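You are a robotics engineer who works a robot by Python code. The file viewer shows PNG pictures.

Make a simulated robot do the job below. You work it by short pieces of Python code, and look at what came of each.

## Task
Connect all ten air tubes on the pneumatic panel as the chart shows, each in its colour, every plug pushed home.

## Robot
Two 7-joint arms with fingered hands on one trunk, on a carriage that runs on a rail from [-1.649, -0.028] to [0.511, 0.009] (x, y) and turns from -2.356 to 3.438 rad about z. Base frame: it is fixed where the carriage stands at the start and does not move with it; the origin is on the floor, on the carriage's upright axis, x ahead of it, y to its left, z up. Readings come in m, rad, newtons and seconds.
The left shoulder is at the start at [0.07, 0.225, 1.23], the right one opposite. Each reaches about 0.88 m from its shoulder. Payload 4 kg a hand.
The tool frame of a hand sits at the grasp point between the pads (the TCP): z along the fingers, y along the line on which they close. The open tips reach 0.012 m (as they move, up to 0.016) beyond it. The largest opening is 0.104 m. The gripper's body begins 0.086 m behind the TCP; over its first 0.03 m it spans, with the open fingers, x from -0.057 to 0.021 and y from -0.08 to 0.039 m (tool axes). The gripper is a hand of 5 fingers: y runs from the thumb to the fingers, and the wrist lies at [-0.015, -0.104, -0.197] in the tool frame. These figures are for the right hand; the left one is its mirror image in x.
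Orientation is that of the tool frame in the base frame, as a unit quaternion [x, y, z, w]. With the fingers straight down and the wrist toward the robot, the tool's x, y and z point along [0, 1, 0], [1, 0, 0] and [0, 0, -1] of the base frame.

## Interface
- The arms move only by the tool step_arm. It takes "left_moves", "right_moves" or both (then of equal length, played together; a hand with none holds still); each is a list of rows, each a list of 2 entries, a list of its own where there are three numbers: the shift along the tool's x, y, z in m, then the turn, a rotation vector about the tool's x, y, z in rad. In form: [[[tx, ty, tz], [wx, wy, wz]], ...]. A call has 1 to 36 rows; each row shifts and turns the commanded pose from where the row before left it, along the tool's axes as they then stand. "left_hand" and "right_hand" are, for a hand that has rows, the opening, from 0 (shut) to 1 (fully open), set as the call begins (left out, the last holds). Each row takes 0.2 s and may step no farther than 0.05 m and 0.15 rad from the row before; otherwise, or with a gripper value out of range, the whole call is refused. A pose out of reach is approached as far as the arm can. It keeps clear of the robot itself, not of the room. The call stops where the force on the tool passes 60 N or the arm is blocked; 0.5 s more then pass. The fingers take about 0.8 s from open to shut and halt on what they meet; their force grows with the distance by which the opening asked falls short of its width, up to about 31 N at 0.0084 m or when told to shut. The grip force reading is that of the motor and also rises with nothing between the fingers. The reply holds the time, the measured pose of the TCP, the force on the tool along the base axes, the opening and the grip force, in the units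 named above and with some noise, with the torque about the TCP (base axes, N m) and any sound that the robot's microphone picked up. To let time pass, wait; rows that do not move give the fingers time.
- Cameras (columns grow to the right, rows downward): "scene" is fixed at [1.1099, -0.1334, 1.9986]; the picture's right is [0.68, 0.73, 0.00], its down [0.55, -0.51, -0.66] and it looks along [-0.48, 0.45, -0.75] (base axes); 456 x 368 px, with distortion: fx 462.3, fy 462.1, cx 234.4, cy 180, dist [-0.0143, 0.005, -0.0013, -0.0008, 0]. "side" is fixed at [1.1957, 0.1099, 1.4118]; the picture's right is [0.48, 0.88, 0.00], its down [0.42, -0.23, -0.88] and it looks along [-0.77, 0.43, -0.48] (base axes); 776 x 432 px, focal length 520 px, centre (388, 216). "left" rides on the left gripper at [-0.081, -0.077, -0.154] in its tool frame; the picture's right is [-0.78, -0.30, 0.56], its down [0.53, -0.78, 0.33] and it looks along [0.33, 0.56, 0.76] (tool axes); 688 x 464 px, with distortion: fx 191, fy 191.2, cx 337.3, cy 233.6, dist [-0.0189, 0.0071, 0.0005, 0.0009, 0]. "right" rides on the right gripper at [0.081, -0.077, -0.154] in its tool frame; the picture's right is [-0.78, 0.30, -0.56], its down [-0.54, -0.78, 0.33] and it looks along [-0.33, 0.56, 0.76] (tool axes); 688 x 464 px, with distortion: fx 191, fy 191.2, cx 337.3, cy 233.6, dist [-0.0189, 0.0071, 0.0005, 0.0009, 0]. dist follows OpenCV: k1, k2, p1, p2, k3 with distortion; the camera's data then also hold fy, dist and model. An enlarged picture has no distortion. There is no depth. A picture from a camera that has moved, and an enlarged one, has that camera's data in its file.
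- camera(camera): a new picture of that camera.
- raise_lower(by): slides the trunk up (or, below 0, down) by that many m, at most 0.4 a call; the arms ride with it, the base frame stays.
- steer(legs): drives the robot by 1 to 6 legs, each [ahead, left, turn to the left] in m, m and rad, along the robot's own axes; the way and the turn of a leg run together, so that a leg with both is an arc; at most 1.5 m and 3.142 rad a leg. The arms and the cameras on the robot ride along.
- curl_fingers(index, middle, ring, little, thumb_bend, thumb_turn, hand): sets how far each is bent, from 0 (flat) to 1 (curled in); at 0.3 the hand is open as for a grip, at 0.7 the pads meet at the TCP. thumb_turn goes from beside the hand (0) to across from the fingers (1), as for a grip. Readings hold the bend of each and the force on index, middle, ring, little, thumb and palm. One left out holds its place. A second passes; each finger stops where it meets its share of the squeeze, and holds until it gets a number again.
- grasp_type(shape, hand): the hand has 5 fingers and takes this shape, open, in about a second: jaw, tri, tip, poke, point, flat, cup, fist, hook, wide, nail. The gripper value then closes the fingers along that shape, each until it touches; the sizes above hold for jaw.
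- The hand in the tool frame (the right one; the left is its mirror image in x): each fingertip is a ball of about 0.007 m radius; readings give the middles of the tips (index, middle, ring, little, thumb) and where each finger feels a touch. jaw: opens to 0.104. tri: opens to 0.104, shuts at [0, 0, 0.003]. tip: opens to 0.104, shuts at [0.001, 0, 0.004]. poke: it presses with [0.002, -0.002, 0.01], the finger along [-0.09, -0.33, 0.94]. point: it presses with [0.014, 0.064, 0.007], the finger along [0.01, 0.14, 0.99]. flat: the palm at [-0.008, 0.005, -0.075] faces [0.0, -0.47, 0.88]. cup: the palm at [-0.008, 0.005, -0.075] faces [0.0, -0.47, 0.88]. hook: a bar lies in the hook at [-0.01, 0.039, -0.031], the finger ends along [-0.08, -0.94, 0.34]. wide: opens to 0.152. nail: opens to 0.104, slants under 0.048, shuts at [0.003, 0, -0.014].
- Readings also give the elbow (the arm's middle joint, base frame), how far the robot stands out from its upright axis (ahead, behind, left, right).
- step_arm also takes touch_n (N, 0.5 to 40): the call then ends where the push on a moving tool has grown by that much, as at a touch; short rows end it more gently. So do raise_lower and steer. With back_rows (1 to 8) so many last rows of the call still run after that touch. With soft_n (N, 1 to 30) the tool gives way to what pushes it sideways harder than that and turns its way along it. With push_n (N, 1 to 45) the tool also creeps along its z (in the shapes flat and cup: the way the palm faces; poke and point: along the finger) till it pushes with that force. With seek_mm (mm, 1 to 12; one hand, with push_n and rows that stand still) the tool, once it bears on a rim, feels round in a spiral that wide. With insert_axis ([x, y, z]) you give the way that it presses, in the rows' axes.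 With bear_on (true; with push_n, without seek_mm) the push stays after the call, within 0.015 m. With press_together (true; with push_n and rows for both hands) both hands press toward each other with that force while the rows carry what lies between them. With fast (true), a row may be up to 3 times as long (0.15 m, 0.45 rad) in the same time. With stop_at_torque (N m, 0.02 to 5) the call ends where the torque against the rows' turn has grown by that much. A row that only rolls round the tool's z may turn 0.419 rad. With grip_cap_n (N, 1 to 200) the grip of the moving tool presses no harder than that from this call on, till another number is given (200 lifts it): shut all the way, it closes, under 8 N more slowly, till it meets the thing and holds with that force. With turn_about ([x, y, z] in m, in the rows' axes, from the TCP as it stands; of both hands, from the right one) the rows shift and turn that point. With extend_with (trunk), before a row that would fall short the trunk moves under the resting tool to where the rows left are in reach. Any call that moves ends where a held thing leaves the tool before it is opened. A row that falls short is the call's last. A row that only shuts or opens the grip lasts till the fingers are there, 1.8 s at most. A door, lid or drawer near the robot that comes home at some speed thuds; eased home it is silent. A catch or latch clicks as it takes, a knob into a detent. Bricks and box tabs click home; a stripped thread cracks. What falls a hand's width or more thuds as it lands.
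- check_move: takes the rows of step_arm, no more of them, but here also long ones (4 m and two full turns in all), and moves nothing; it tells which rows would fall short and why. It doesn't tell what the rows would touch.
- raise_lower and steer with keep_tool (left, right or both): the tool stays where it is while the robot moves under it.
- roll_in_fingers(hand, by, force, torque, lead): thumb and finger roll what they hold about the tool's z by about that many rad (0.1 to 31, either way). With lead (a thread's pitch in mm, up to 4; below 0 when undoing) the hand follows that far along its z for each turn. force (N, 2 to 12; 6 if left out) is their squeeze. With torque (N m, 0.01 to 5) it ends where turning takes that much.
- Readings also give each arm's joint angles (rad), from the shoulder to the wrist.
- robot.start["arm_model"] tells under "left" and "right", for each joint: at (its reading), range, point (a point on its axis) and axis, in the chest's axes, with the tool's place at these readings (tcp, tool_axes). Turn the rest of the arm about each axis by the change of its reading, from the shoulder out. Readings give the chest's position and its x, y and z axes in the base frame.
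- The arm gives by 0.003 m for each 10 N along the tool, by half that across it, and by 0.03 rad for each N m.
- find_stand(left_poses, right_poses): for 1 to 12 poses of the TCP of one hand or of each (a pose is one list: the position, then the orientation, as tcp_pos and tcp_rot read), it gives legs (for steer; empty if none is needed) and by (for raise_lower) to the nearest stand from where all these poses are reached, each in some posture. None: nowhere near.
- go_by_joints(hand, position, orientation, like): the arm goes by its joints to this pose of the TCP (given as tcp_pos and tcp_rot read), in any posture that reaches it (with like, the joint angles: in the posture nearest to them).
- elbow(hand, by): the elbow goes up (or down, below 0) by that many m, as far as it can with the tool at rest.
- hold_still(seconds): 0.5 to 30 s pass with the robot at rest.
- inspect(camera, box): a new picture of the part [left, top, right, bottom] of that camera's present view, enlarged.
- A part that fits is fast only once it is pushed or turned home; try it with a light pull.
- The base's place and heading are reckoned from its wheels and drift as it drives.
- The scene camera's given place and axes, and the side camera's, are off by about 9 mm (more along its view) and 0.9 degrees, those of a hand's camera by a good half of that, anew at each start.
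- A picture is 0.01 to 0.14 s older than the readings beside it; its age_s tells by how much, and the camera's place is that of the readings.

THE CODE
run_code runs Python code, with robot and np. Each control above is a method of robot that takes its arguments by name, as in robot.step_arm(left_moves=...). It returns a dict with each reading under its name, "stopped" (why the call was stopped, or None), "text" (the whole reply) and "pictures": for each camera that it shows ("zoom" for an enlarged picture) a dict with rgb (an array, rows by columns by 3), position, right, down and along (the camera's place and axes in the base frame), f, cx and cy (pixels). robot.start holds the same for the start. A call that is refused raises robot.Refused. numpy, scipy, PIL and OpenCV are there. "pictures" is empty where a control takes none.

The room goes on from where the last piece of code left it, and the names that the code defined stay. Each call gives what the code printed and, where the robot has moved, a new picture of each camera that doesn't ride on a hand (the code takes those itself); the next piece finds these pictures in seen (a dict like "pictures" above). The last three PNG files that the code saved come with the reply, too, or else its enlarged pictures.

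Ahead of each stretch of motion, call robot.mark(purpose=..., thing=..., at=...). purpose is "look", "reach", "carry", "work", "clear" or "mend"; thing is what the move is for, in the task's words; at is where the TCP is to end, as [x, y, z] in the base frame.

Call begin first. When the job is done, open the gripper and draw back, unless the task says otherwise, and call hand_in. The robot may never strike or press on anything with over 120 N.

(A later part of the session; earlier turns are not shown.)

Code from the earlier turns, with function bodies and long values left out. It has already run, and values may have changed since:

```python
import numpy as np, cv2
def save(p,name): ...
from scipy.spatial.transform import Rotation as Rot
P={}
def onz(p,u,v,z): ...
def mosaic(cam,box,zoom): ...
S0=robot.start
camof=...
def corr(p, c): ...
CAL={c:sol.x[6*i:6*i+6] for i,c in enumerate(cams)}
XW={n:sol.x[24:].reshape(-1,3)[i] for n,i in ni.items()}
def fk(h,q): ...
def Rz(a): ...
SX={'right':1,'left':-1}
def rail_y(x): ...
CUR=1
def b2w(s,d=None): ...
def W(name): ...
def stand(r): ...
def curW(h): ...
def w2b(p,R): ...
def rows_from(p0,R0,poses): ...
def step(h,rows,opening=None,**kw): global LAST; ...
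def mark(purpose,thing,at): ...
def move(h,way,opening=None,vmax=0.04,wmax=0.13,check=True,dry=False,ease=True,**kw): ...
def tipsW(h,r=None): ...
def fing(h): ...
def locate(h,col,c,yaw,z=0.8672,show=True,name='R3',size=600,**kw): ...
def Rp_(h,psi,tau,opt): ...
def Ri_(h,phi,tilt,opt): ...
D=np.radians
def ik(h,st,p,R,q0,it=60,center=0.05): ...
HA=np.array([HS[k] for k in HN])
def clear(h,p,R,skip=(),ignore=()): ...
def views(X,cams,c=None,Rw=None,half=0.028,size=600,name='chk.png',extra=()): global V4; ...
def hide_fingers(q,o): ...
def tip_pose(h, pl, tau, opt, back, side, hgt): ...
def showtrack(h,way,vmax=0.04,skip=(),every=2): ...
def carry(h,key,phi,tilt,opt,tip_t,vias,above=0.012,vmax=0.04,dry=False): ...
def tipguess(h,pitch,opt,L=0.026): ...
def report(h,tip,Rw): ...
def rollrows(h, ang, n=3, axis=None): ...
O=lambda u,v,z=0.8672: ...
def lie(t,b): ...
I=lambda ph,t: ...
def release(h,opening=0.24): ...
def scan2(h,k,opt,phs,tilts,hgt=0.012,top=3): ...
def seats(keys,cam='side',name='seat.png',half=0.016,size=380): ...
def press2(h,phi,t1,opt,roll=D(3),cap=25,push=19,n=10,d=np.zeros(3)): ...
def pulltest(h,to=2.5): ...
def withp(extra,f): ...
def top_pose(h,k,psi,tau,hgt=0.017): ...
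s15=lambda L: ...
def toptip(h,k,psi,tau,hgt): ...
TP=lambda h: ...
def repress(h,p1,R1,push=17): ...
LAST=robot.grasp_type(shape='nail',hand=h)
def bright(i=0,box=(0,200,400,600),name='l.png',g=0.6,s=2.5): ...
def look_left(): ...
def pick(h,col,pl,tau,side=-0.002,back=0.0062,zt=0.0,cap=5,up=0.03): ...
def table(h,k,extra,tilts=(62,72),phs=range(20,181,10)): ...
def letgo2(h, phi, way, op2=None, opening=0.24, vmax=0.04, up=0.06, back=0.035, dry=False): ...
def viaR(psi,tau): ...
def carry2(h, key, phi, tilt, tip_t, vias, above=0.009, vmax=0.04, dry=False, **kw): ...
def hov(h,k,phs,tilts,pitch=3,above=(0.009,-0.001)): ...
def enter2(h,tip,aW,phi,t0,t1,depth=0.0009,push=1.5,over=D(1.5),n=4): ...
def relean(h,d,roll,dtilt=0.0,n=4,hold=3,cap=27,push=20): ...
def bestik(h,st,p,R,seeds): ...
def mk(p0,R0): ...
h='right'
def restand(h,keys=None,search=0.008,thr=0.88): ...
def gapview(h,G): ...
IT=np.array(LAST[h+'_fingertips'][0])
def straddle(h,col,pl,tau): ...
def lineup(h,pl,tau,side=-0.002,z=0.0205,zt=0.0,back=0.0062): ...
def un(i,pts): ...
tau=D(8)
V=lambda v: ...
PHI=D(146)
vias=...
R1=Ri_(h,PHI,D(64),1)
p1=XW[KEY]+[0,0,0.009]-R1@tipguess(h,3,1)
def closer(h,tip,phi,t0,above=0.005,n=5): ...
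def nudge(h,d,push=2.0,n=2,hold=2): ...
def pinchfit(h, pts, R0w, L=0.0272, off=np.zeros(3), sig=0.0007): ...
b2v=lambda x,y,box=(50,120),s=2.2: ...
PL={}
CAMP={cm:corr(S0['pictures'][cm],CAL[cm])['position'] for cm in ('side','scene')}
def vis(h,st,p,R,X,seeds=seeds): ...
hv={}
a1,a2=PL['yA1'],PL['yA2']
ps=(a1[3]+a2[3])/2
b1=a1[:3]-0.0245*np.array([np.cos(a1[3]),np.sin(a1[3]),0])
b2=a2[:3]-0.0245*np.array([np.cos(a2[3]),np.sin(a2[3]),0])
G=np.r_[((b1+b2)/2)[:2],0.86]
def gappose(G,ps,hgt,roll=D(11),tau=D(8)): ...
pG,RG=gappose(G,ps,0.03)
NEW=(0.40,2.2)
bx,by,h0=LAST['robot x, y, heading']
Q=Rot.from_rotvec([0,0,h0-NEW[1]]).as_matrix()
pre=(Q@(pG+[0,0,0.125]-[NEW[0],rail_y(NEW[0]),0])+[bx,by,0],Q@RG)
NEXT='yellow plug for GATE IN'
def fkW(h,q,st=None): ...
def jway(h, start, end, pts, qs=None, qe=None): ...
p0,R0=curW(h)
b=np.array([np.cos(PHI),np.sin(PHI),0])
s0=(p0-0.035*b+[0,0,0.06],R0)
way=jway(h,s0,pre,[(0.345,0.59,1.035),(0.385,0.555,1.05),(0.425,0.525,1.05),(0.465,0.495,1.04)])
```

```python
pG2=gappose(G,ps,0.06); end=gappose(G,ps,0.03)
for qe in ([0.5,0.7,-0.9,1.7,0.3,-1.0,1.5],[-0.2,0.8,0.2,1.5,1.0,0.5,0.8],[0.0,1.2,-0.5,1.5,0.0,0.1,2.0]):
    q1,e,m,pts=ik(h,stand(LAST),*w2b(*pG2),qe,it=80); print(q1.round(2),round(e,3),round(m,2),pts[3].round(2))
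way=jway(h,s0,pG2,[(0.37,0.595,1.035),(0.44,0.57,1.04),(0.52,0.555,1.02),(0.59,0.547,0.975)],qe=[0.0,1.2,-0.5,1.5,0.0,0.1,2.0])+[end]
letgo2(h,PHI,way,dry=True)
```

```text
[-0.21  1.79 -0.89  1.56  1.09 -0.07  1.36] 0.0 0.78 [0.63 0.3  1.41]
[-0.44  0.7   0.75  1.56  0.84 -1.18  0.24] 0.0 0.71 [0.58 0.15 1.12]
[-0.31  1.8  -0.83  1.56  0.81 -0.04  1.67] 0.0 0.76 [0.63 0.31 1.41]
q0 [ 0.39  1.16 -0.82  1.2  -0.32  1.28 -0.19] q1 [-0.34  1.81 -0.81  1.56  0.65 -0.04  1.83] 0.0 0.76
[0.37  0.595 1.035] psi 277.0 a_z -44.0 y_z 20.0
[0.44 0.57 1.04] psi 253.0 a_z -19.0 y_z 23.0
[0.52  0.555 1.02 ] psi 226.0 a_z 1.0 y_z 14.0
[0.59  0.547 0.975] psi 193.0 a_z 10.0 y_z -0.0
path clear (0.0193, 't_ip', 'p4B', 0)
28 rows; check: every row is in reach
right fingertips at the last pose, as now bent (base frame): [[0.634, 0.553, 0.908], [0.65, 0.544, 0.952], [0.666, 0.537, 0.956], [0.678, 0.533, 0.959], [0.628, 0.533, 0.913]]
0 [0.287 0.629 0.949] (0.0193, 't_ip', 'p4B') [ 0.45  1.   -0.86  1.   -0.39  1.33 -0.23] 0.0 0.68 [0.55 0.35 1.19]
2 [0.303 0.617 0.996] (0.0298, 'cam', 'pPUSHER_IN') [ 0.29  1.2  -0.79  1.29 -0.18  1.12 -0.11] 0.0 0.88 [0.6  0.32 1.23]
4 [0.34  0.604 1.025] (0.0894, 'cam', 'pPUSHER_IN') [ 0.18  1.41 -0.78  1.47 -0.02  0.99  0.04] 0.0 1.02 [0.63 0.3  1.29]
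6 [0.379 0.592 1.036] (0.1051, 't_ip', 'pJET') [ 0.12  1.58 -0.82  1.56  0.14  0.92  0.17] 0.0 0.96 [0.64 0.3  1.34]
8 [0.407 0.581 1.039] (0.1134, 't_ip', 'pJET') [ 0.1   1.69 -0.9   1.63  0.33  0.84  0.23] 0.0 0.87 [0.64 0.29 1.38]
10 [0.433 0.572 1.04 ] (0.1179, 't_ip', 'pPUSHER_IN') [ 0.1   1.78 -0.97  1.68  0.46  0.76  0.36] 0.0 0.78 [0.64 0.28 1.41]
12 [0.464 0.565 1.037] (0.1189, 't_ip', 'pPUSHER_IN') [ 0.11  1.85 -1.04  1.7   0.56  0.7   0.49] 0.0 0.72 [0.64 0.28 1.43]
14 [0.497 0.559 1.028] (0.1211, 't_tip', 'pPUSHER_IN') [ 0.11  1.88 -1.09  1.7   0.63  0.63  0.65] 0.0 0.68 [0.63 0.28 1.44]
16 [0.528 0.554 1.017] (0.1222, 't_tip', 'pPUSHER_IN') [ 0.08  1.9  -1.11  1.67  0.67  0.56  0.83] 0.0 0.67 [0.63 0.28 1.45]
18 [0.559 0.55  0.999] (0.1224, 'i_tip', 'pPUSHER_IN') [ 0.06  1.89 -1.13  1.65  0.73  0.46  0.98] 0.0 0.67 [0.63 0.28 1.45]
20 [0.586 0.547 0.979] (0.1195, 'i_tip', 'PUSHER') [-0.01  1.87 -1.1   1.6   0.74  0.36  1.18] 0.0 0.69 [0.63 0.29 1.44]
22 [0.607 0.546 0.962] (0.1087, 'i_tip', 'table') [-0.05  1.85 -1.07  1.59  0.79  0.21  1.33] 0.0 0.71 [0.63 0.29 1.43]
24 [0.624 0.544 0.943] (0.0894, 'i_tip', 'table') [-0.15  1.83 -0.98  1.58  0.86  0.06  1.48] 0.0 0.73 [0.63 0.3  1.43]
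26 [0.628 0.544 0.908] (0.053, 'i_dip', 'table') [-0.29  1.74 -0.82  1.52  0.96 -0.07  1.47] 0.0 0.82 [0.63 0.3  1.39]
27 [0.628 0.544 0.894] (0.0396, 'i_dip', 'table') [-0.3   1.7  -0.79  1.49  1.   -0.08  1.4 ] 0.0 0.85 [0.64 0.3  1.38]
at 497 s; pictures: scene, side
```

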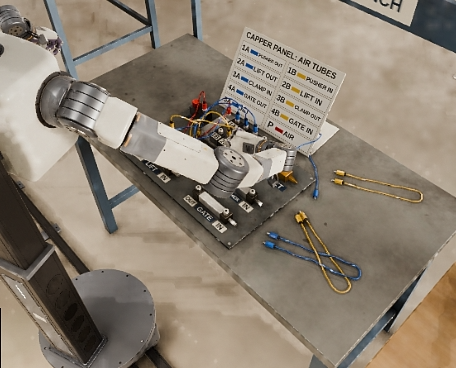

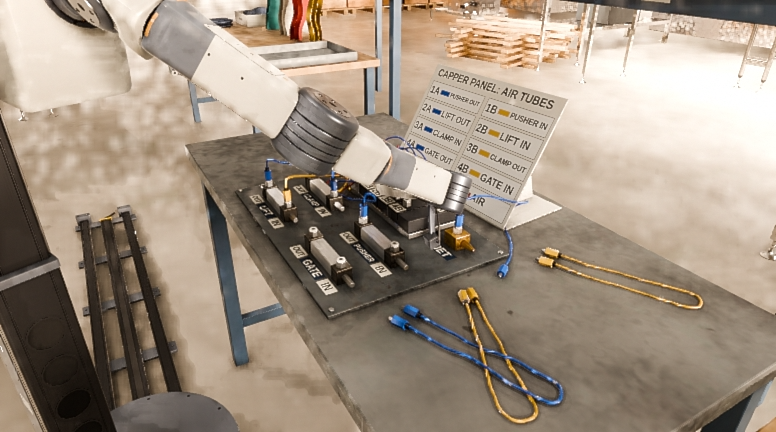

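```python
letgo2(h,PHI,way,op2=0.55); fing(h)
gapview(h,G); seats(['3B','2B','CLAMP_OUT','PUSHER_OUT','JET'])
P['md']=mosaic('side',[255,125,460,240],6); camof['md']='side'; save(P['md'],'md.png')
```

```text
path clear (0.0193, 't_ip', 'p4B', 0)
28 rows; check: every row is in reach
right fingertips at the last pose, as now bent (base frame): [[0.634, 0.553, 0.908], [0.65, 0.544, 0.952], [0.666, 0.537, 0.956], [0.678, 0.533, 0.959], [0.628, 0.533, 0.913]]
t 499.4 stopped None | pos [0.2824, 0.6352, 0.9396] F [0.8, 0.1, -0.1] T [-0.03, 0.01, 0.02] open 0.0258 grip 0.0
   q [0.49, 0.944, -0.873, 0.909, -0.419, 1.356, -0.237] elbow [0.5345, 0.3559, 1.1774] chest [0.1485, 0.0035, 1.3575] base [0.1513, 0.004, 1.963]
    ["right joints allow a turn about the tool's z of: [2.793, -2.269]", 'stops so far: 1, the hardest at 72 N']
t 505.2 stopped None | pos [0.6278, 0.5431, 0.9293] F [0.2, -0.7, -0.5] T [0.01, 0.01, -0.04] open 0.0251 grip 0.1
   q [-0.253, 1.801, -0.862, 1.564, 1.091, -0.047, 1.353] elbow [0.6281, 0.3048, 1.4148] chest [0.1485, 0.0034, 1.3575] base [0.1513, 0.004, 1.963]
    ["right joints allow a turn about the tool's z of: [2.793, -0.873]", 'stops so far: 1, the hardest at 72 N']
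t 506.1 stopped None | pos [0.627, 0.5424, 0.894] F [1.2, -0.5, 0.0] T [-0.04, 0.03, -0.03] open 0.0571 grip 0.0
   q [-0.278, 1.684, -0.803, 1.487, 1.103, -0.093, 1.288] elbow [0.6387, 0.2997, 1.3762] chest [0.1483, 0.0035, 1.3575] base [0.1513, 0.004, 1.963]
    ["right joints allow a turn about the tool's z of: [2.618, 0.0]", 'stops so far: 1, the hardest at 72 N']
   tips [0.0001, 0.0361, -0.0063] [-0.0001, -0.0368, -0.0073] ff [0.0, 0.0, 0.1, 0.0, 0.0, 0.0] tipsW [[0.6382, 0.5785, 0.8931], [0.6139, 0.5114, 0.9082]]
at 506 s; pictures: scene, side, l.png, seat.png, md.png
```

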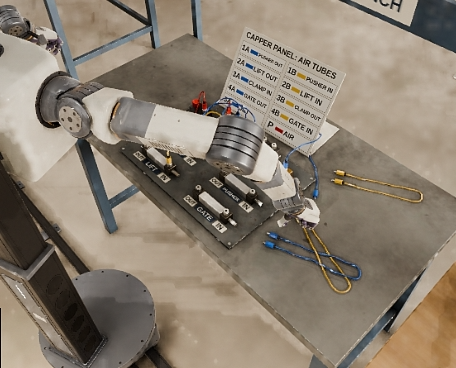

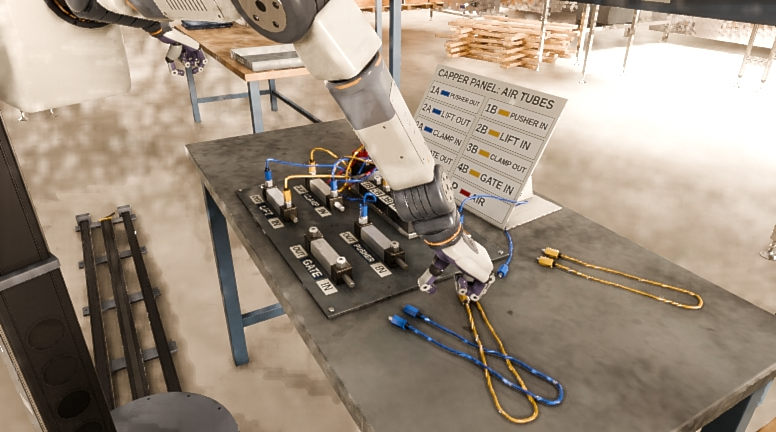

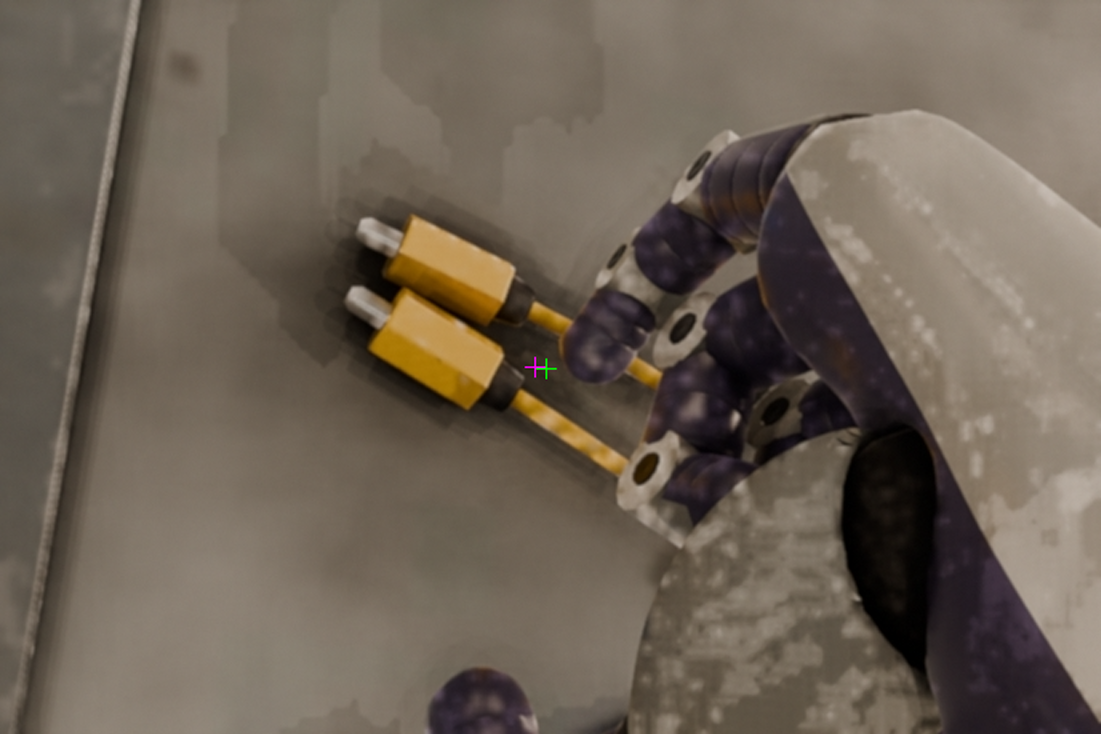

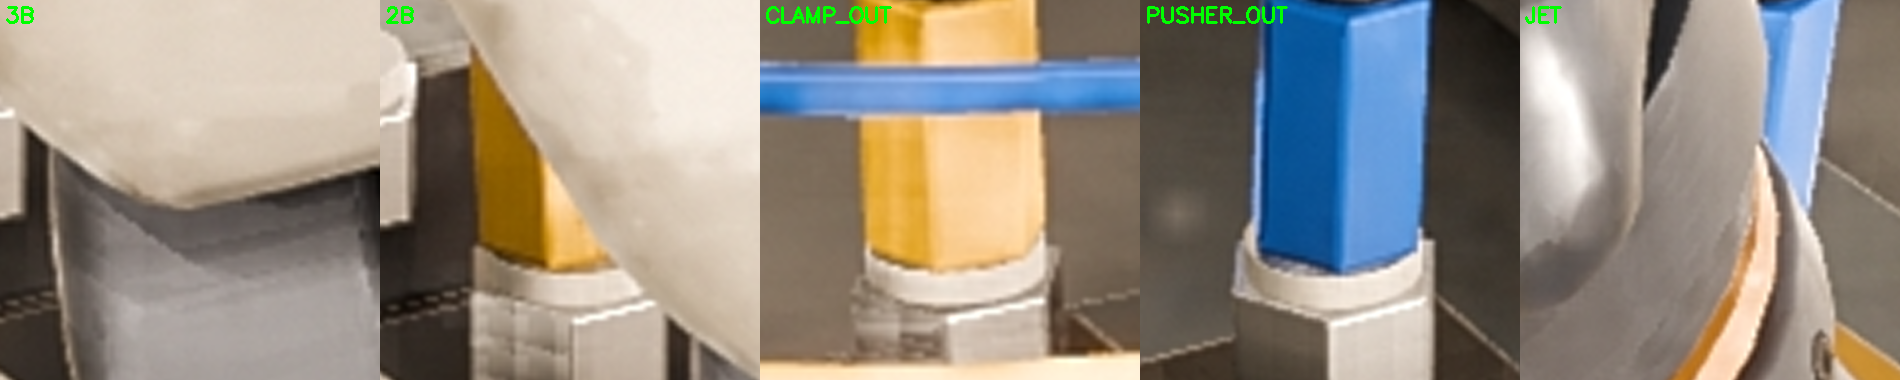

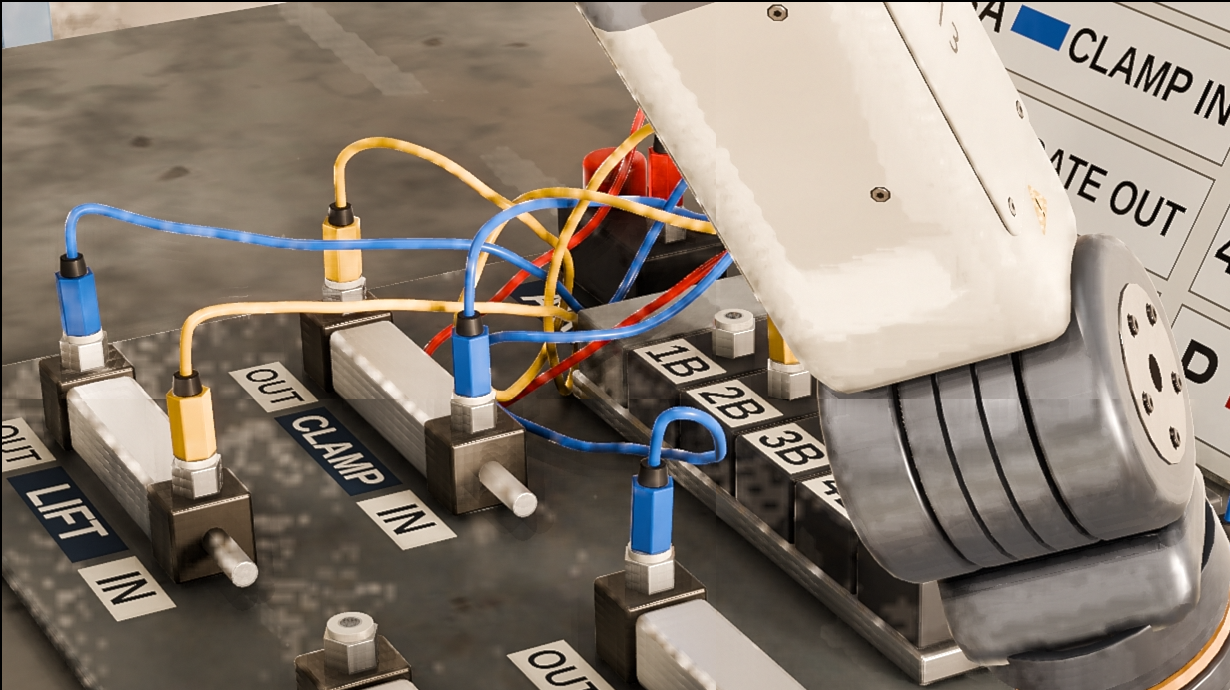

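```python
p0,R0=curW(h); t=tipsW(h)[0]; yv=R0[:,1]*[1,1,0]; yv/=np.linalg.norm(yv)
Gc=G+yv*0.0012; d=np.r_[Gc[:2]-t[:2],0.8705-t[2]]; print(d)
poses=[(p0+d*[1,1,0.35],R0),(p0+d*[1,1,0.7],R0),(p0+d*[1,1,0.92],R0),(p0+d,R0)]+[(p0+d-yv*s,R0) for s in (0.005,0.012,0.019,0.025,0.028)]
print(min(clear(h,p,R,ignore=('table',)) for p,R in poses), robot.check_move(right_moves=rows_from(p0,R0,poses))['text'][:80])
mark('reach',NEXT,poses[-1][0]); step(h,rows_from(p0,R0,poses)); fing(h)
gapview(h,G)
```

```text
[ 0.0032  0.0012 -0.0226]
(0.0493, 't_ip', 'panel') every row is in reach
right fingertips at the last pose, as now bent (base frame
t 508.2 stopped None | pos [0.6228, 0.5161, 0.8723] F [-0.3, 0.8, 0.1] T [0.03, -0.02, 0.01] open 0.0574 grip 0.1
   q [0.023, 1.641, -1.133, 1.52, 0.436, -0.106, 1.911] elbow [0.6418, 0.2865, 1.3604] chest [0.1485, 0.0034, 1.3575] base [0.1513, 0.004, 1.963]
    ["right joints allow a turn about the tool's z of: [2.793, 0.0]", 'stops so far: 1, the hardest at 72 N']
   tips [0.0001, 0.0361, -0.0063] [0.0003, -0.0373, -0.0075] ff [0.0, 0.0, 0.1, 0.0, 0.0, 0.1] tipsW [[0.6341, 0.5522, 0.8714], [0.6093, 0.4848, 0.8869]]
at 508 s; pictures: scene, side, l.png
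```

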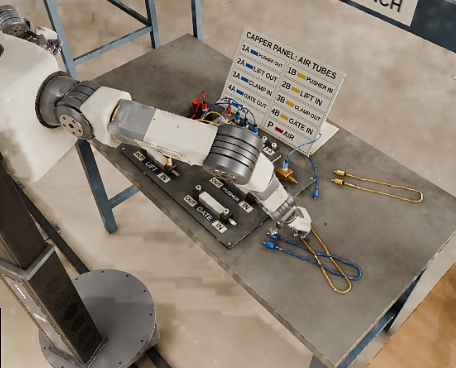

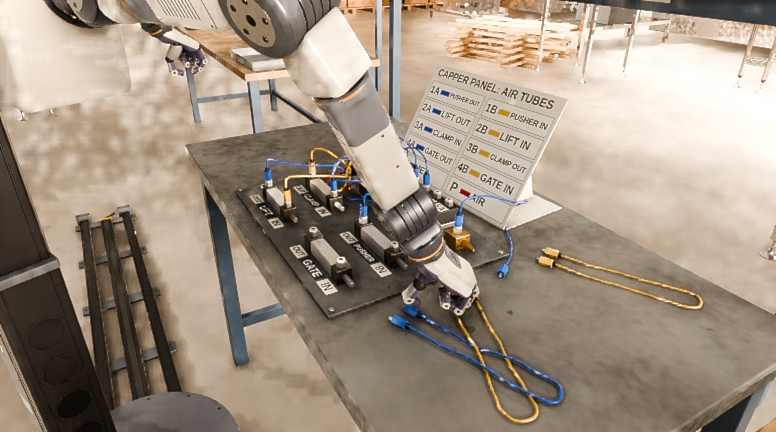

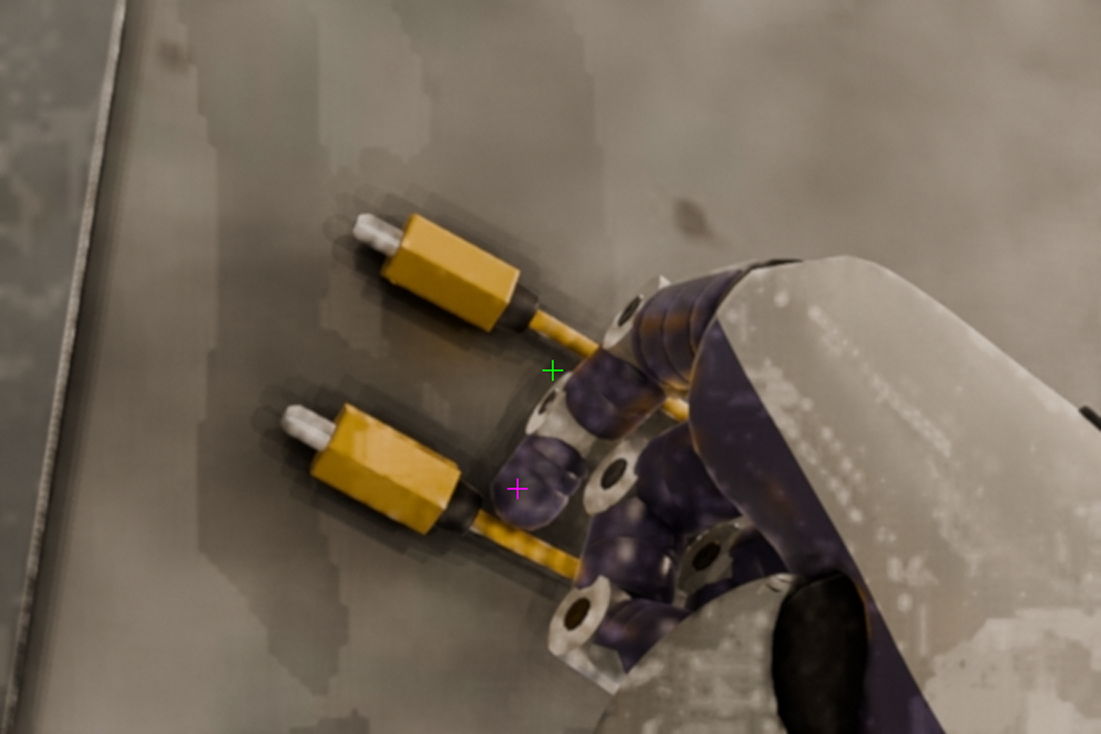

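```python
q=W('h1'); s=1.6
pl=np.r_[lie(onz(q,283/s,415/s,0.8672),onz(q,478/s,516/s,0.8672)),0,0]; PL['yA2']=np.r_[lie(onz(q,356/s,223/s,0.8672),onz(q,535/s,318/s,0.8672)),0,0]
print(pl.round(4),np.degrees(pl[3]),PL['yA2'].round(4),np.degrees(PL['yA2'][3]))
pl=locate(h,'yellow',pl[:3],pl[3],hide=hide_fingers)
KEY='GATE_IN'; PHI=D(88); CARRY='yellow plug to GATE IN'
R1=Ri_(h,PHI,D(80),1); p1=XW[KEY]+[0,0,0.009]-R1@tipguess(h,3,1)
w0=[tip_pose(h,pl,tau,1,0.006,-0.003,0.026),tip_pose(h,pl,tau,1,0.006,-0.003,0.007),tip_pose(h,pl,tau,1,0.006,-0.003,0.037)]
vias=[(0.592,0.515,0.905,185,2),(0.56,0.47,0.94,215,-22),(0.515,0.44,0.975,245,-52)]
way=w0+[V(v) for v in vias]+[(p1+[0,0,0.02],R1),(p1,R1)]
showtrack(h,way,skip=(KEY,)); move(h,way,dry=True)
```

```text
[0.6069 0.5522 0.8672 2.8199 0.     0.    ] 161.56982278520246 [0.6173 0.5953 0.8672 2.8589 0.     0.    ] 163.80021132211104
plug [ 0.6065  0.551   0.8672  2.84   -0.0004  0.0109] yaw 162.7 err 5e-05
Traceback (most recent call last):
  File "code310", line 6, in <module>
    R1=Ri_(h,PHI,D(80),1); p1=XW[KEY]+[0,0,0.009]-R1@tipguess(h,3,1)
                                                     ~~~~~~~~^^^^^^^
  File "code164", line 15, in tipguess
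    s=SX[h]*(1 if opt==1 else -1); return touchmid(h)+L*np.array([s*np.cos(D(pitch)),0,np.sin(D(pitch))])
                                          ~~~~~~~~^^^
  File "code118", line 2, in touchmid
    t=LAST[h+'_touch']; return (np.array(t[0],float)+np.array(t[4],float))/2
      ~~~~^^^^^^^^^^^^
KeyError: 'right_touch'
at 509 s; pictures: chk.png
```

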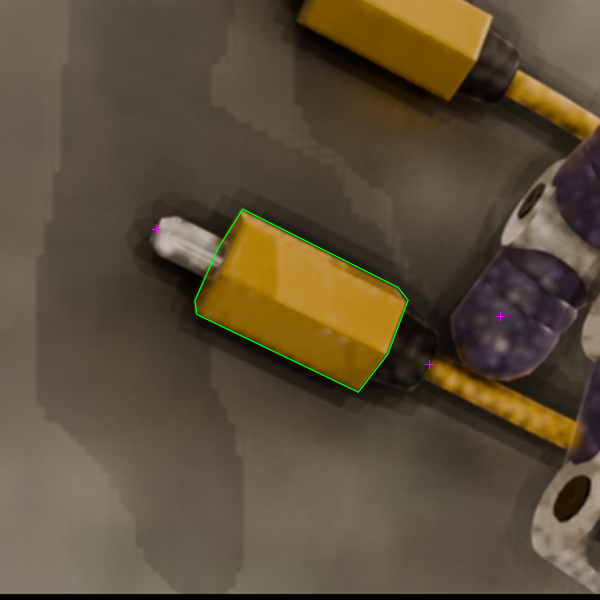

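```python
TT0=np.array([0.003,-0.001,-0.014])+0.026*np.array([np.cos(D(3)),0,np.sin(D(3))])
R1=Ri_(h,PHI,D(80),1); p1=XW[KEY]+[0,0,0.009]-R1@TT0
w0=[tip_pose(h,pl,tau,1,0.006,-0.003,0.026),tip_pose(h,pl,tau,1,0.006,-0.003,0.007),tip_pose(h,pl,tau,1,0.006,-0.003,0.037)]
vias=[(0.592,0.515,0.905,185,2),(0.56,0.47,0.94,215,-22),(0.515,0.44,0.975,245,-52)]
way=w0+[V(v) for v in vias]+[(p1+[0,0,0.02],R1),(p1,R1)]
showtrack(h,way,skip=(KEY,)); move(h,way,dry=True)
for sgn in (1,-1): print(robot.check_move(right_moves=[[[0,0,-0.01],[0,0,sgn*0.1]]]*5)['text'][:300])
```

```text
0 [0.617 0.53  0.872] (0.0184, 'i_tip', 'table') [ 0.2   1.63 -1.29  1.53  0.17 -0.14  2.14] 0.0 0.86 [0.64 0.29 1.36]
2 [0.611 0.547 0.853] (-0.0002, 't_tip', 'table') [ 0.34  1.55 -1.46  1.5  -0.51 -0.29  2.75] 0.0 0.25 [0.64 0.29 1.33]
4 [0.606 0.539 0.894] (0.0414, 't_tip', 'table') [ 0.39  1.67 -1.48  1.62 -0.61 -0.23  2.7 ] 0.0 0.3 [0.65 0.28 1.37]
6 [0.592 0.515 0.905] (0.0521, 't_tip', 'table') [ 0.5   1.73 -1.6   1.69 -0.93 -0.2   2.77] 0.0 0.23 [0.65 0.27 1.39]
8 [0.58  0.497 0.918] (0.0594, 'i_tip', 'panel') [ 0.42  1.78 -1.56  1.83 -0.83 -0.31  2.43] 0.0 0.57 [0.65 0.26 1.4 ]
10 [0.569 0.48  0.931] (0.0633, 'i_dip', 'PUSHER') [ 0.35  1.82 -1.53  1.94 -0.82 -0.42  2.17] 0.0 0.57 [0.65 0.26 1.42]
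12 [0.556 0.466 0.944] (0.0738, 'i_dip', 'PUSHER') [ 0.29  1.85 -1.54  2.04 -0.89 -0.56  1.98] 0.0 0.47 [0.65 0.26 1.43]
14 [0.541 0.454 0.959] (0.078, 'i_dip', 'GATE') [ 0.24  1.85 -1.58  2.12 -1.05 -0.76  1.86] 0.0 0.39 [0.64 0.26 1.43]
16 [0.526 0.445 0.972] (0.078, 'i_dip', 'GATE') [ 0.16  1.83 -1.6   2.16 -1.2  -0.94  1.71] 0.0 0.36 [0.64 0.27 1.43]
18 [0.509 0.438 0.975] (0.0752, 'i_dip', 'GATE') [ 0.09  1.77 -1.62  2.13 -1.35 -1.1   1.56] 0.0 0.38 [0.64 0.28 1.4 ]
20 [0.487 0.433 0.974] (0.0709, 'i_dip', 'GATE') [ 0.02  1.66 -1.61  2.05 -1.53 -1.27  1.44] 0.0 0.46 [0.65 0.28 1.37]
22 [0.472 0.43  0.971] (0.0608, 'cam', 'table') [-0.04  1.56 -1.58  1.92 -1.71 -1.39  1.35] 0.0 0.6 [0.65 0.28 1.33]
24 [0.471 0.43  0.949] (0.0377, 'cam', 'table') [-0.08  1.48 -1.53  1.81 -1.76 -1.4   1.34] 0.0 0.6 [0.64 0.28 1.31]
25 rows; check: every row is in reach
right fingertips at the last pose, as now bent (base frame): [[0.436, 0.423, 0.949], [0.474, 0.384, 0.965], [0.477, 0.379, 0.982], [0.478, 0.374, 0.994], [0.509, 0.42, 0.949]]
every row is in reach
right fingertips at the last pose, as now bent (base frame): [[0.66, 0.547, 0.918], [0.644, 0.52, 0.966], [0.654, 0.507, 0.974], [0.661, 0.499, 0.981], [0.606, 0.501, 0.936]]
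every row is in reach
right fingertips at the last pose, as now bent (base frame): [[0.628, 0.559, 0.923], [0.65, 0.526, 0.964], [0.668, 0.526, 0.969], [0.68, 0.528, 0.973], [0.639, 0.488, 0.932]]
at 509 s; pictures: scene, side
```

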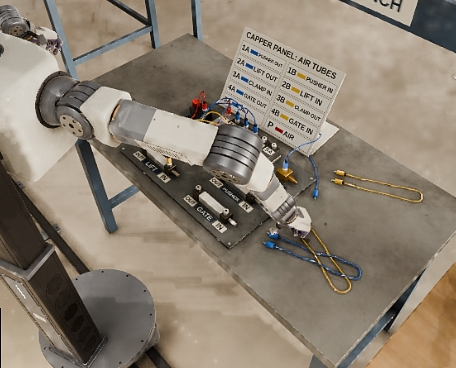

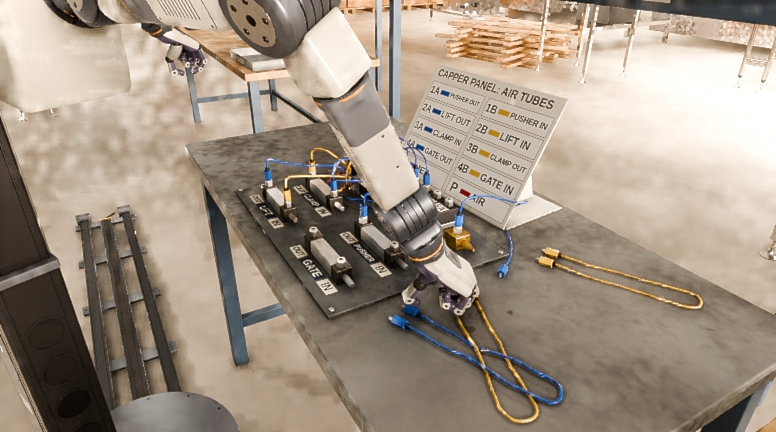

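```python
mark('reach',NEXT,w0[1][0]); pl=straddle(h,'yellow',pl,tau)
```

```text
t 509.5 stopped None | pos [0.6149, 0.5285, 0.8771] F [0.4, 0.1, 0.2] T [0.0, -0.02, -0.01] open 0.0574 grip 0.0
   q [0.398, 1.637, -1.527, 1.604, -0.476, -0.314, 2.712] elbow [0.6468, 0.2787, 1.359] chest [0.1484, 0.0036, 1.3575] base [0.1513, 0.004, 1.963]
    ["right joints allow a turn about the tool's z of: [2.793, 0.0]", 'stops so far: 1, the hardest at 72 N']
t 510.9 stopped None | pos [0.6133, 0.5464, 0.8715] F [-0.3, -0.4, -0.6] T [0.02, -0.01, -0.01] open 0.0247 grip 0.0
   q [0.407, 1.599, -1.497, 1.545, -0.419, -0.269, 2.658] elbow [0.6449, 0.2841, 1.3467] chest [0.1486, 0.0035, 1.3575] base [0.1513, 0.004, 1.963]
    ["right joints allow a turn about the tool's z of: [0.0, 0.0]", 'stops so far: 1, the hardest at 72 N']
   tips [0.0022, 0.0167, -0.0154] [0.0029, -0.0214, -0.0147] ff [0.0, 0.1, 0.1, 0.0, 0.0, 0.0] tipsW [[0.616, 0.5643, 0.887], [0.604, 0.5282, 0.8865]]
plug [ 0.6084  0.5517  0.8672  2.8937 -0.0006 -0.0035] yaw 165.8 err 9e-05
pinch rel. to plug (mm): along -2.9 side -4.8 up 19.6
at 511 s; pictures: scene, side, chk.png
```

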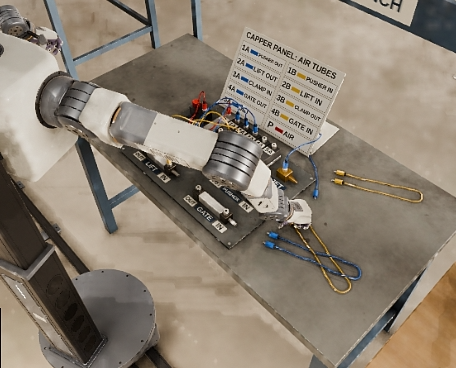

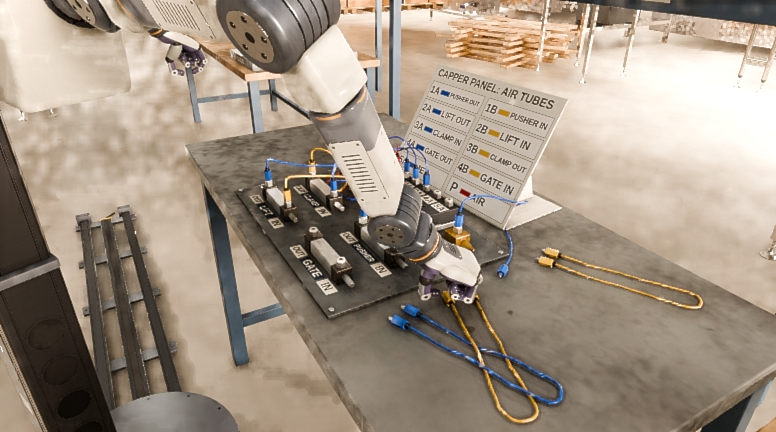

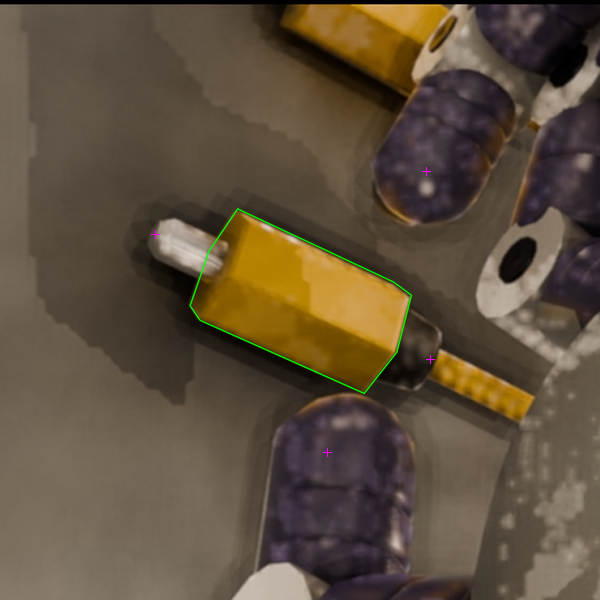

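```python
lineup(h,pl,tau,side=0.0005); pick(h,'yellow',pl,tau,side=0.0005)
```

```text
t 511.8 stopped None | pos [0.6155, 0.5498, 0.8659] F [-0.6, -0.5, 0.2] T [0.05, -0.03, -0.02] open 0.0249 grip 0.0
   q [0.41, 1.58, -1.51, 1.497, -0.59, -0.232, 2.793] elbow [0.642, 0.2862, 1.3436] chest [0.1486, 0.0037, 1.3575] base [0.1513, 0.004, 1.963]
    ["right joints allow a turn about the tool's z of: [0.0, 0.0]", 'stops so far: 1, the hardest at 72 N']
t 513.4 stopped stopped in row 5 (right hand): the force on the tool changed by as much as was asked; the commanded pose now lies on the row's line, as far along as the tool got | pos [0.6178, 0.5499, 0.8526] F [1.1, 0.6, 0.7] T [-0.01, 0.01, 0.01] open 0.0249 grip 0.0
   q [0.396, 1.546, -1.515, 1.463, -0.67, -0.244, 2.866] elbow [0.6433, 0.2913, 1.3291] chest [0.1486, 0.0034, 1.3575] base [0.1513, 0.004, 1.963]
    ['right_touch: [-, -, -, -, [-0.0021, -0.0226, -0.0071]]', "right joints allow a turn about the tool's z of: [0.0, 0.0]", 'stops so far: 1, the hardest at 72 N', "stopped in row 5 (right hand): the force on the tool changed by as much as was asked; the commanded pose now lies on the row's line, as far along as the tool got"]
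   tips [0.0023, 0.019, -0.0143] [0.0024, -0.0203, -0.0153] ff [0.0, 0.0, 0.0, 0.0, 0.5, 0.0] tipsW [[0.6199, 0.5703, 0.8671], [0.6103, 0.5322, 0.868]]
plug [ 0.6075  0.5527  0.8672  2.894  -0.0005  0.0051] yaw 165.8 err 5e-05
pinch rel. to plug (mm): along -7.7 side 0.5 up 0.4
t 514.9 stopped None | pos [0.6155, 0.5492, 0.8521] F [-0.9, -1.1, 4.0] T [-0.02, -0.01, 0.02] open 0.0115 grip 4.9
   q [0.396, 1.543, -1.513, 1.461, -0.665, -0.248, 2.859] elbow [0.6377, 0.2903, 1.3311] chest [0.148, 0.003, 1.3576] base [0.1513, 0.004, 1.963]
    ['right_touch: [[0.0036, 0.0084, -0.0126], -, -, -, [0.0033, -0.0094, -0.0135]]', "right joints allow a turn about the tool's z of: [0.0, 0.0]", 'stops so far: 1, the hardest at 72 N']
   tips [0.0027, 0.0124, -0.014] [0.0038, -0.0135, -0.0164] ff [6.1, 0.0, 0.0, 0.1, 6.2, 0.0] tipsW [[0.6156, 0.5633, 0.8664], [0.6085, 0.5383, 0.8688]]
t 516.2 stopped None | pos [0.6133, 0.5504, 0.8806] F [0.5, -1.0, 0.0] T [0.0, 0.01, -0.03] open 0.0109 grip 5.1
   q [0.405, 1.618, -1.489, 1.541, -0.557, -0.229, 2.744] elbow [0.6471, 0.2822, 1.3548] chest [0.1485, 0.0034, 1.3575] base [0.1513, 0.004, 1.963]
    ['right_touch: [[0.0027, 0.0074, -0.0143], -, -, -, [0.0036, -0.0086, -0.0129]]', "right joints allow a turn about the tool's z of: [0.0, 0.0]", 'stops so far: 1, the hardest at 72 N']
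   tips [0.0027, 0.0124, -0.014] [0.0031, -0.0135, -0.0147] ff [4.3, 0.0, 0.0, 0.0, 3.8, 0.0] tipsW [[0.6133, 0.5645, 0.8949], [0.6068, 0.5394, 0.8955]]
holding True
at 516 s; pictures: scene, side, chk.png
```

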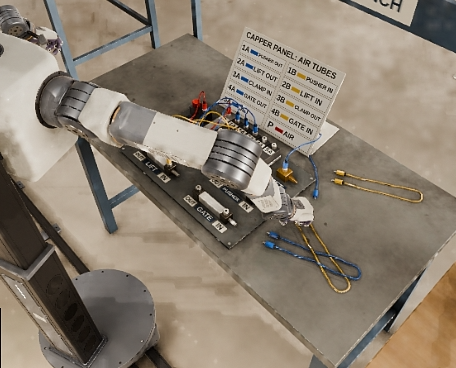

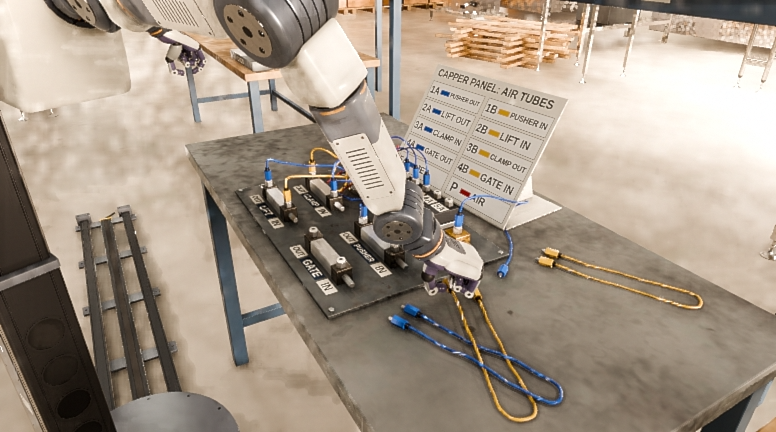

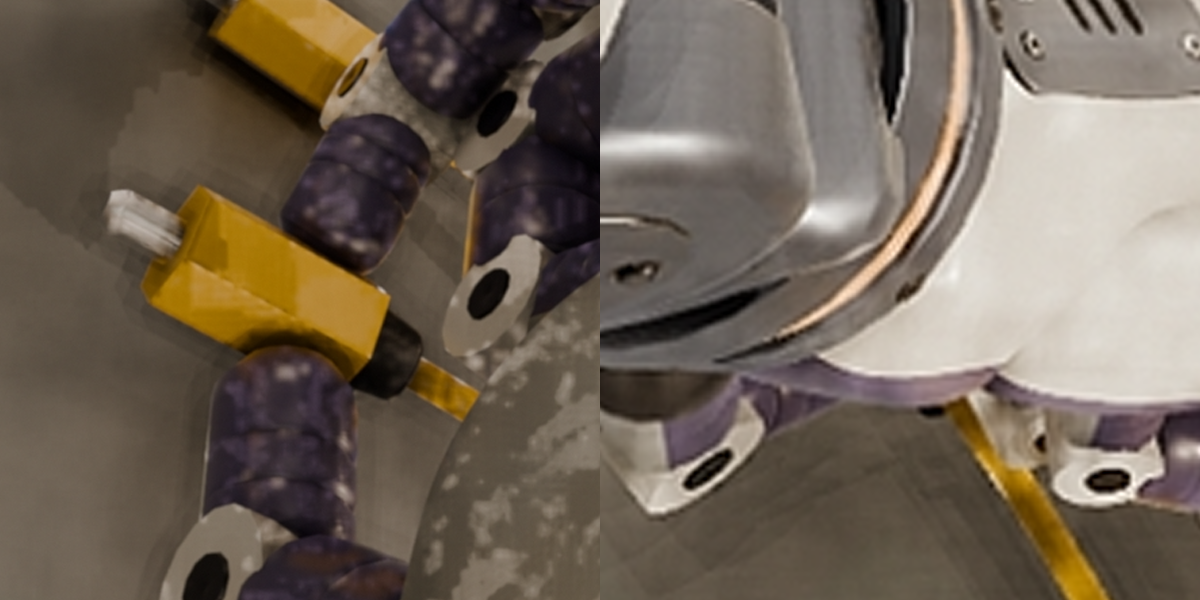

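```python
vias=[(0.603,0.508,0.893,180,4),(0.578,0.464,0.912,200,-8),(0.53,0.442,0.958,232,-40),(0.49,0.433,0.978,256,-66)]
carry2(h,KEY,PHI,D(80),tipguess(h,3,1),vias,dry=True)
```

```text
path clear (0.027, 'i_tip', 'pGATE_IN', 20)
0 [0.61  0.542 0.883] (0.0302, 't_tip', 'table') [ 0.41  1.64 -1.51  1.57 -0.66 -0.24  2.8 ] 0.0 0.2 [0.65 0.28 1.36]
2 [0.602 0.504 0.894] (0.0415, 't_tip', 'table') [ 0.45  1.72 -1.61  1.68 -1.01 -0.26  2.93] 0.0 0.08 [0.65 0.27 1.38]
4 [0.586 0.473 0.906] (0.0502, 'i_tip', 'panel') [ 0.39  1.78 -1.61  1.82 -0.98 -0.34  2.62] 0.0 0.38 [0.65 0.26 1.4 ]
6 [0.57  0.458 0.92 ] (0.0577, 'i_tip', 'panel') [ 0.32  1.81 -1.58  1.95 -0.93 -0.47  2.31] 0.0 0.57 [0.65 0.26 1.42]
8 [0.554 0.45  0.936] (0.0641, 'i_tip', 'GATE') [ 0.25  1.83 -1.56  2.06 -0.94 -0.64  2.06] 0.0 0.46 [0.65 0.26 1.42]
10 [0.538 0.445 0.952] (0.0597, 'i_dip', 'pGATE_IN') [ 0.19  1.83 -1.56  2.14 -1.   -0.8   1.83] 0.0 0.38 [0.64 0.27 1.43]
12 [0.522 0.44  0.963] (0.0558, 'i_dip', 'pGATE_IN') [ 0.12  1.8  -1.57  2.16 -1.14 -0.97  1.66] 0.0 0.35 [0.64 0.27 1.42]
14 [0.505 0.436 0.973] (0.0577, 'i_dip', 'pGATE_IN') [ 0.06  1.74 -1.59  2.14 -1.33 -1.14  1.54] 0.0 0.38 [0.64 0.28 1.4 ]
16 [0.489 0.433 0.978] (0.0585, 'i_dip', 'pGATE_IN') [-0.    1.67 -1.59  2.07 -1.52 -1.27  1.41] 0.0 0.45 [0.65 0.28 1.37]
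18 [0.472 0.43  0.98 ] (0.0576, 'i_tip', 'pGATE_IN') [-0.05  1.58 -1.57  1.94 -1.72 -1.39  1.34] 0.0 0.57 [0.65 0.28 1.34]
20 [0.472 0.43  0.95 ] (0.027, 'i_tip', 'pGATE_IN') [-0.09  1.48 -1.52  1.81 -1.76 -1.4   1.34] 0.0 0.6 [0.64 0.28 1.31]
21 rows; check: every row is in reach
right fingertips at the last pose, as now bent (base frame): [[0.461, 0.414, 0.949], [0.475, 0.373, 0.967], [0.477, 0.369, 0.985], [0.477, 0.366, 0.996], [0.487, 0.412, 0.949]]
at 516 s; pictures: scene, side
```

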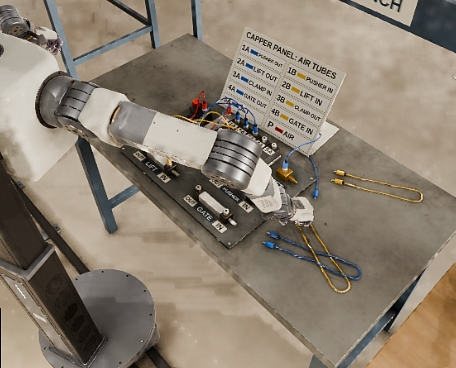

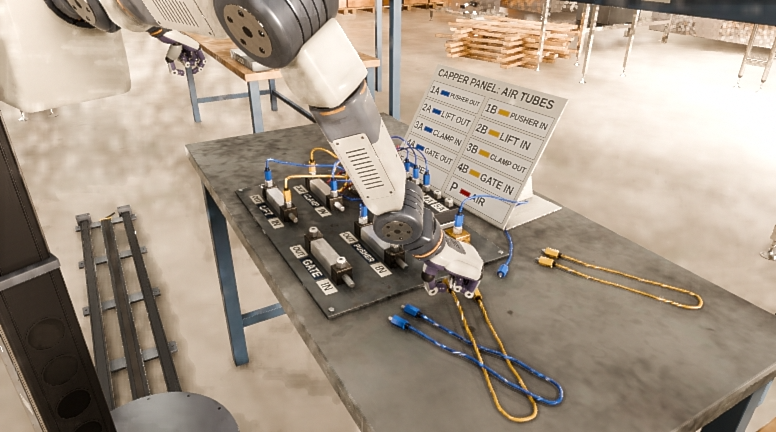

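```python
vias=[(0.603,0.508,0.893,190,0),(0.578,0.464,0.912,210,-13),(0.53,0.442,0.958,236,-42),(0.49,0.433,0.978,257,-67)]
carry2(h,KEY,PHI,D(80),tipguess(h,3,1),vias,vmax=0.03)
P['md']=mosaic('side',[300,215,580,430],4); camof['md']='side'; save(P['md'],'md.png')
views(XW[KEY]+[0,0,0.012],[h,'side'],half=0.026); bright(0,box=(50,120,600,520),s=2.2,g=0.7)
```

```text
path clear (0.027, 'i_tip', 'pGATE_IN', 21)
t 520.9 stopped None | pos [0.4744, 0.4281, 0.9501] F [0.1, 0.5, 0.2] T [-0.01, -0.01, 0.0] open 0.0097 grip 4.7
   q [0.145, 1.482, -1.775, 1.808, -1.744, -1.426, 1.344] elbow [0.6416, 0.2798, 1.3056] chest [0.1487, 0.0037, 1.3575] base [0.1513, 0.004, 1.963]
    ['right_touch: [[0.0042, 0.0056, -0.0139], -, -, -, [0.0023, -0.0085, -0.0131]]', "right joints allow a turn about the tool's z of: [2.094, -2.793]", 'stops so far: 1, the hardest at 72 N']
   tips [0.004, 0.0105, -0.014] [0.0018, -0.0139, -0.0153] ff [4.9, 0.1, 0.1, 0.0, 4.7, 0.0] tipsW [[0.4614, 0.4157, 0.9486], [0.4858, 0.4139, 0.951]]
holding True
at 521 s; pictures: scene, side, md.png, chk.png, l.png
```

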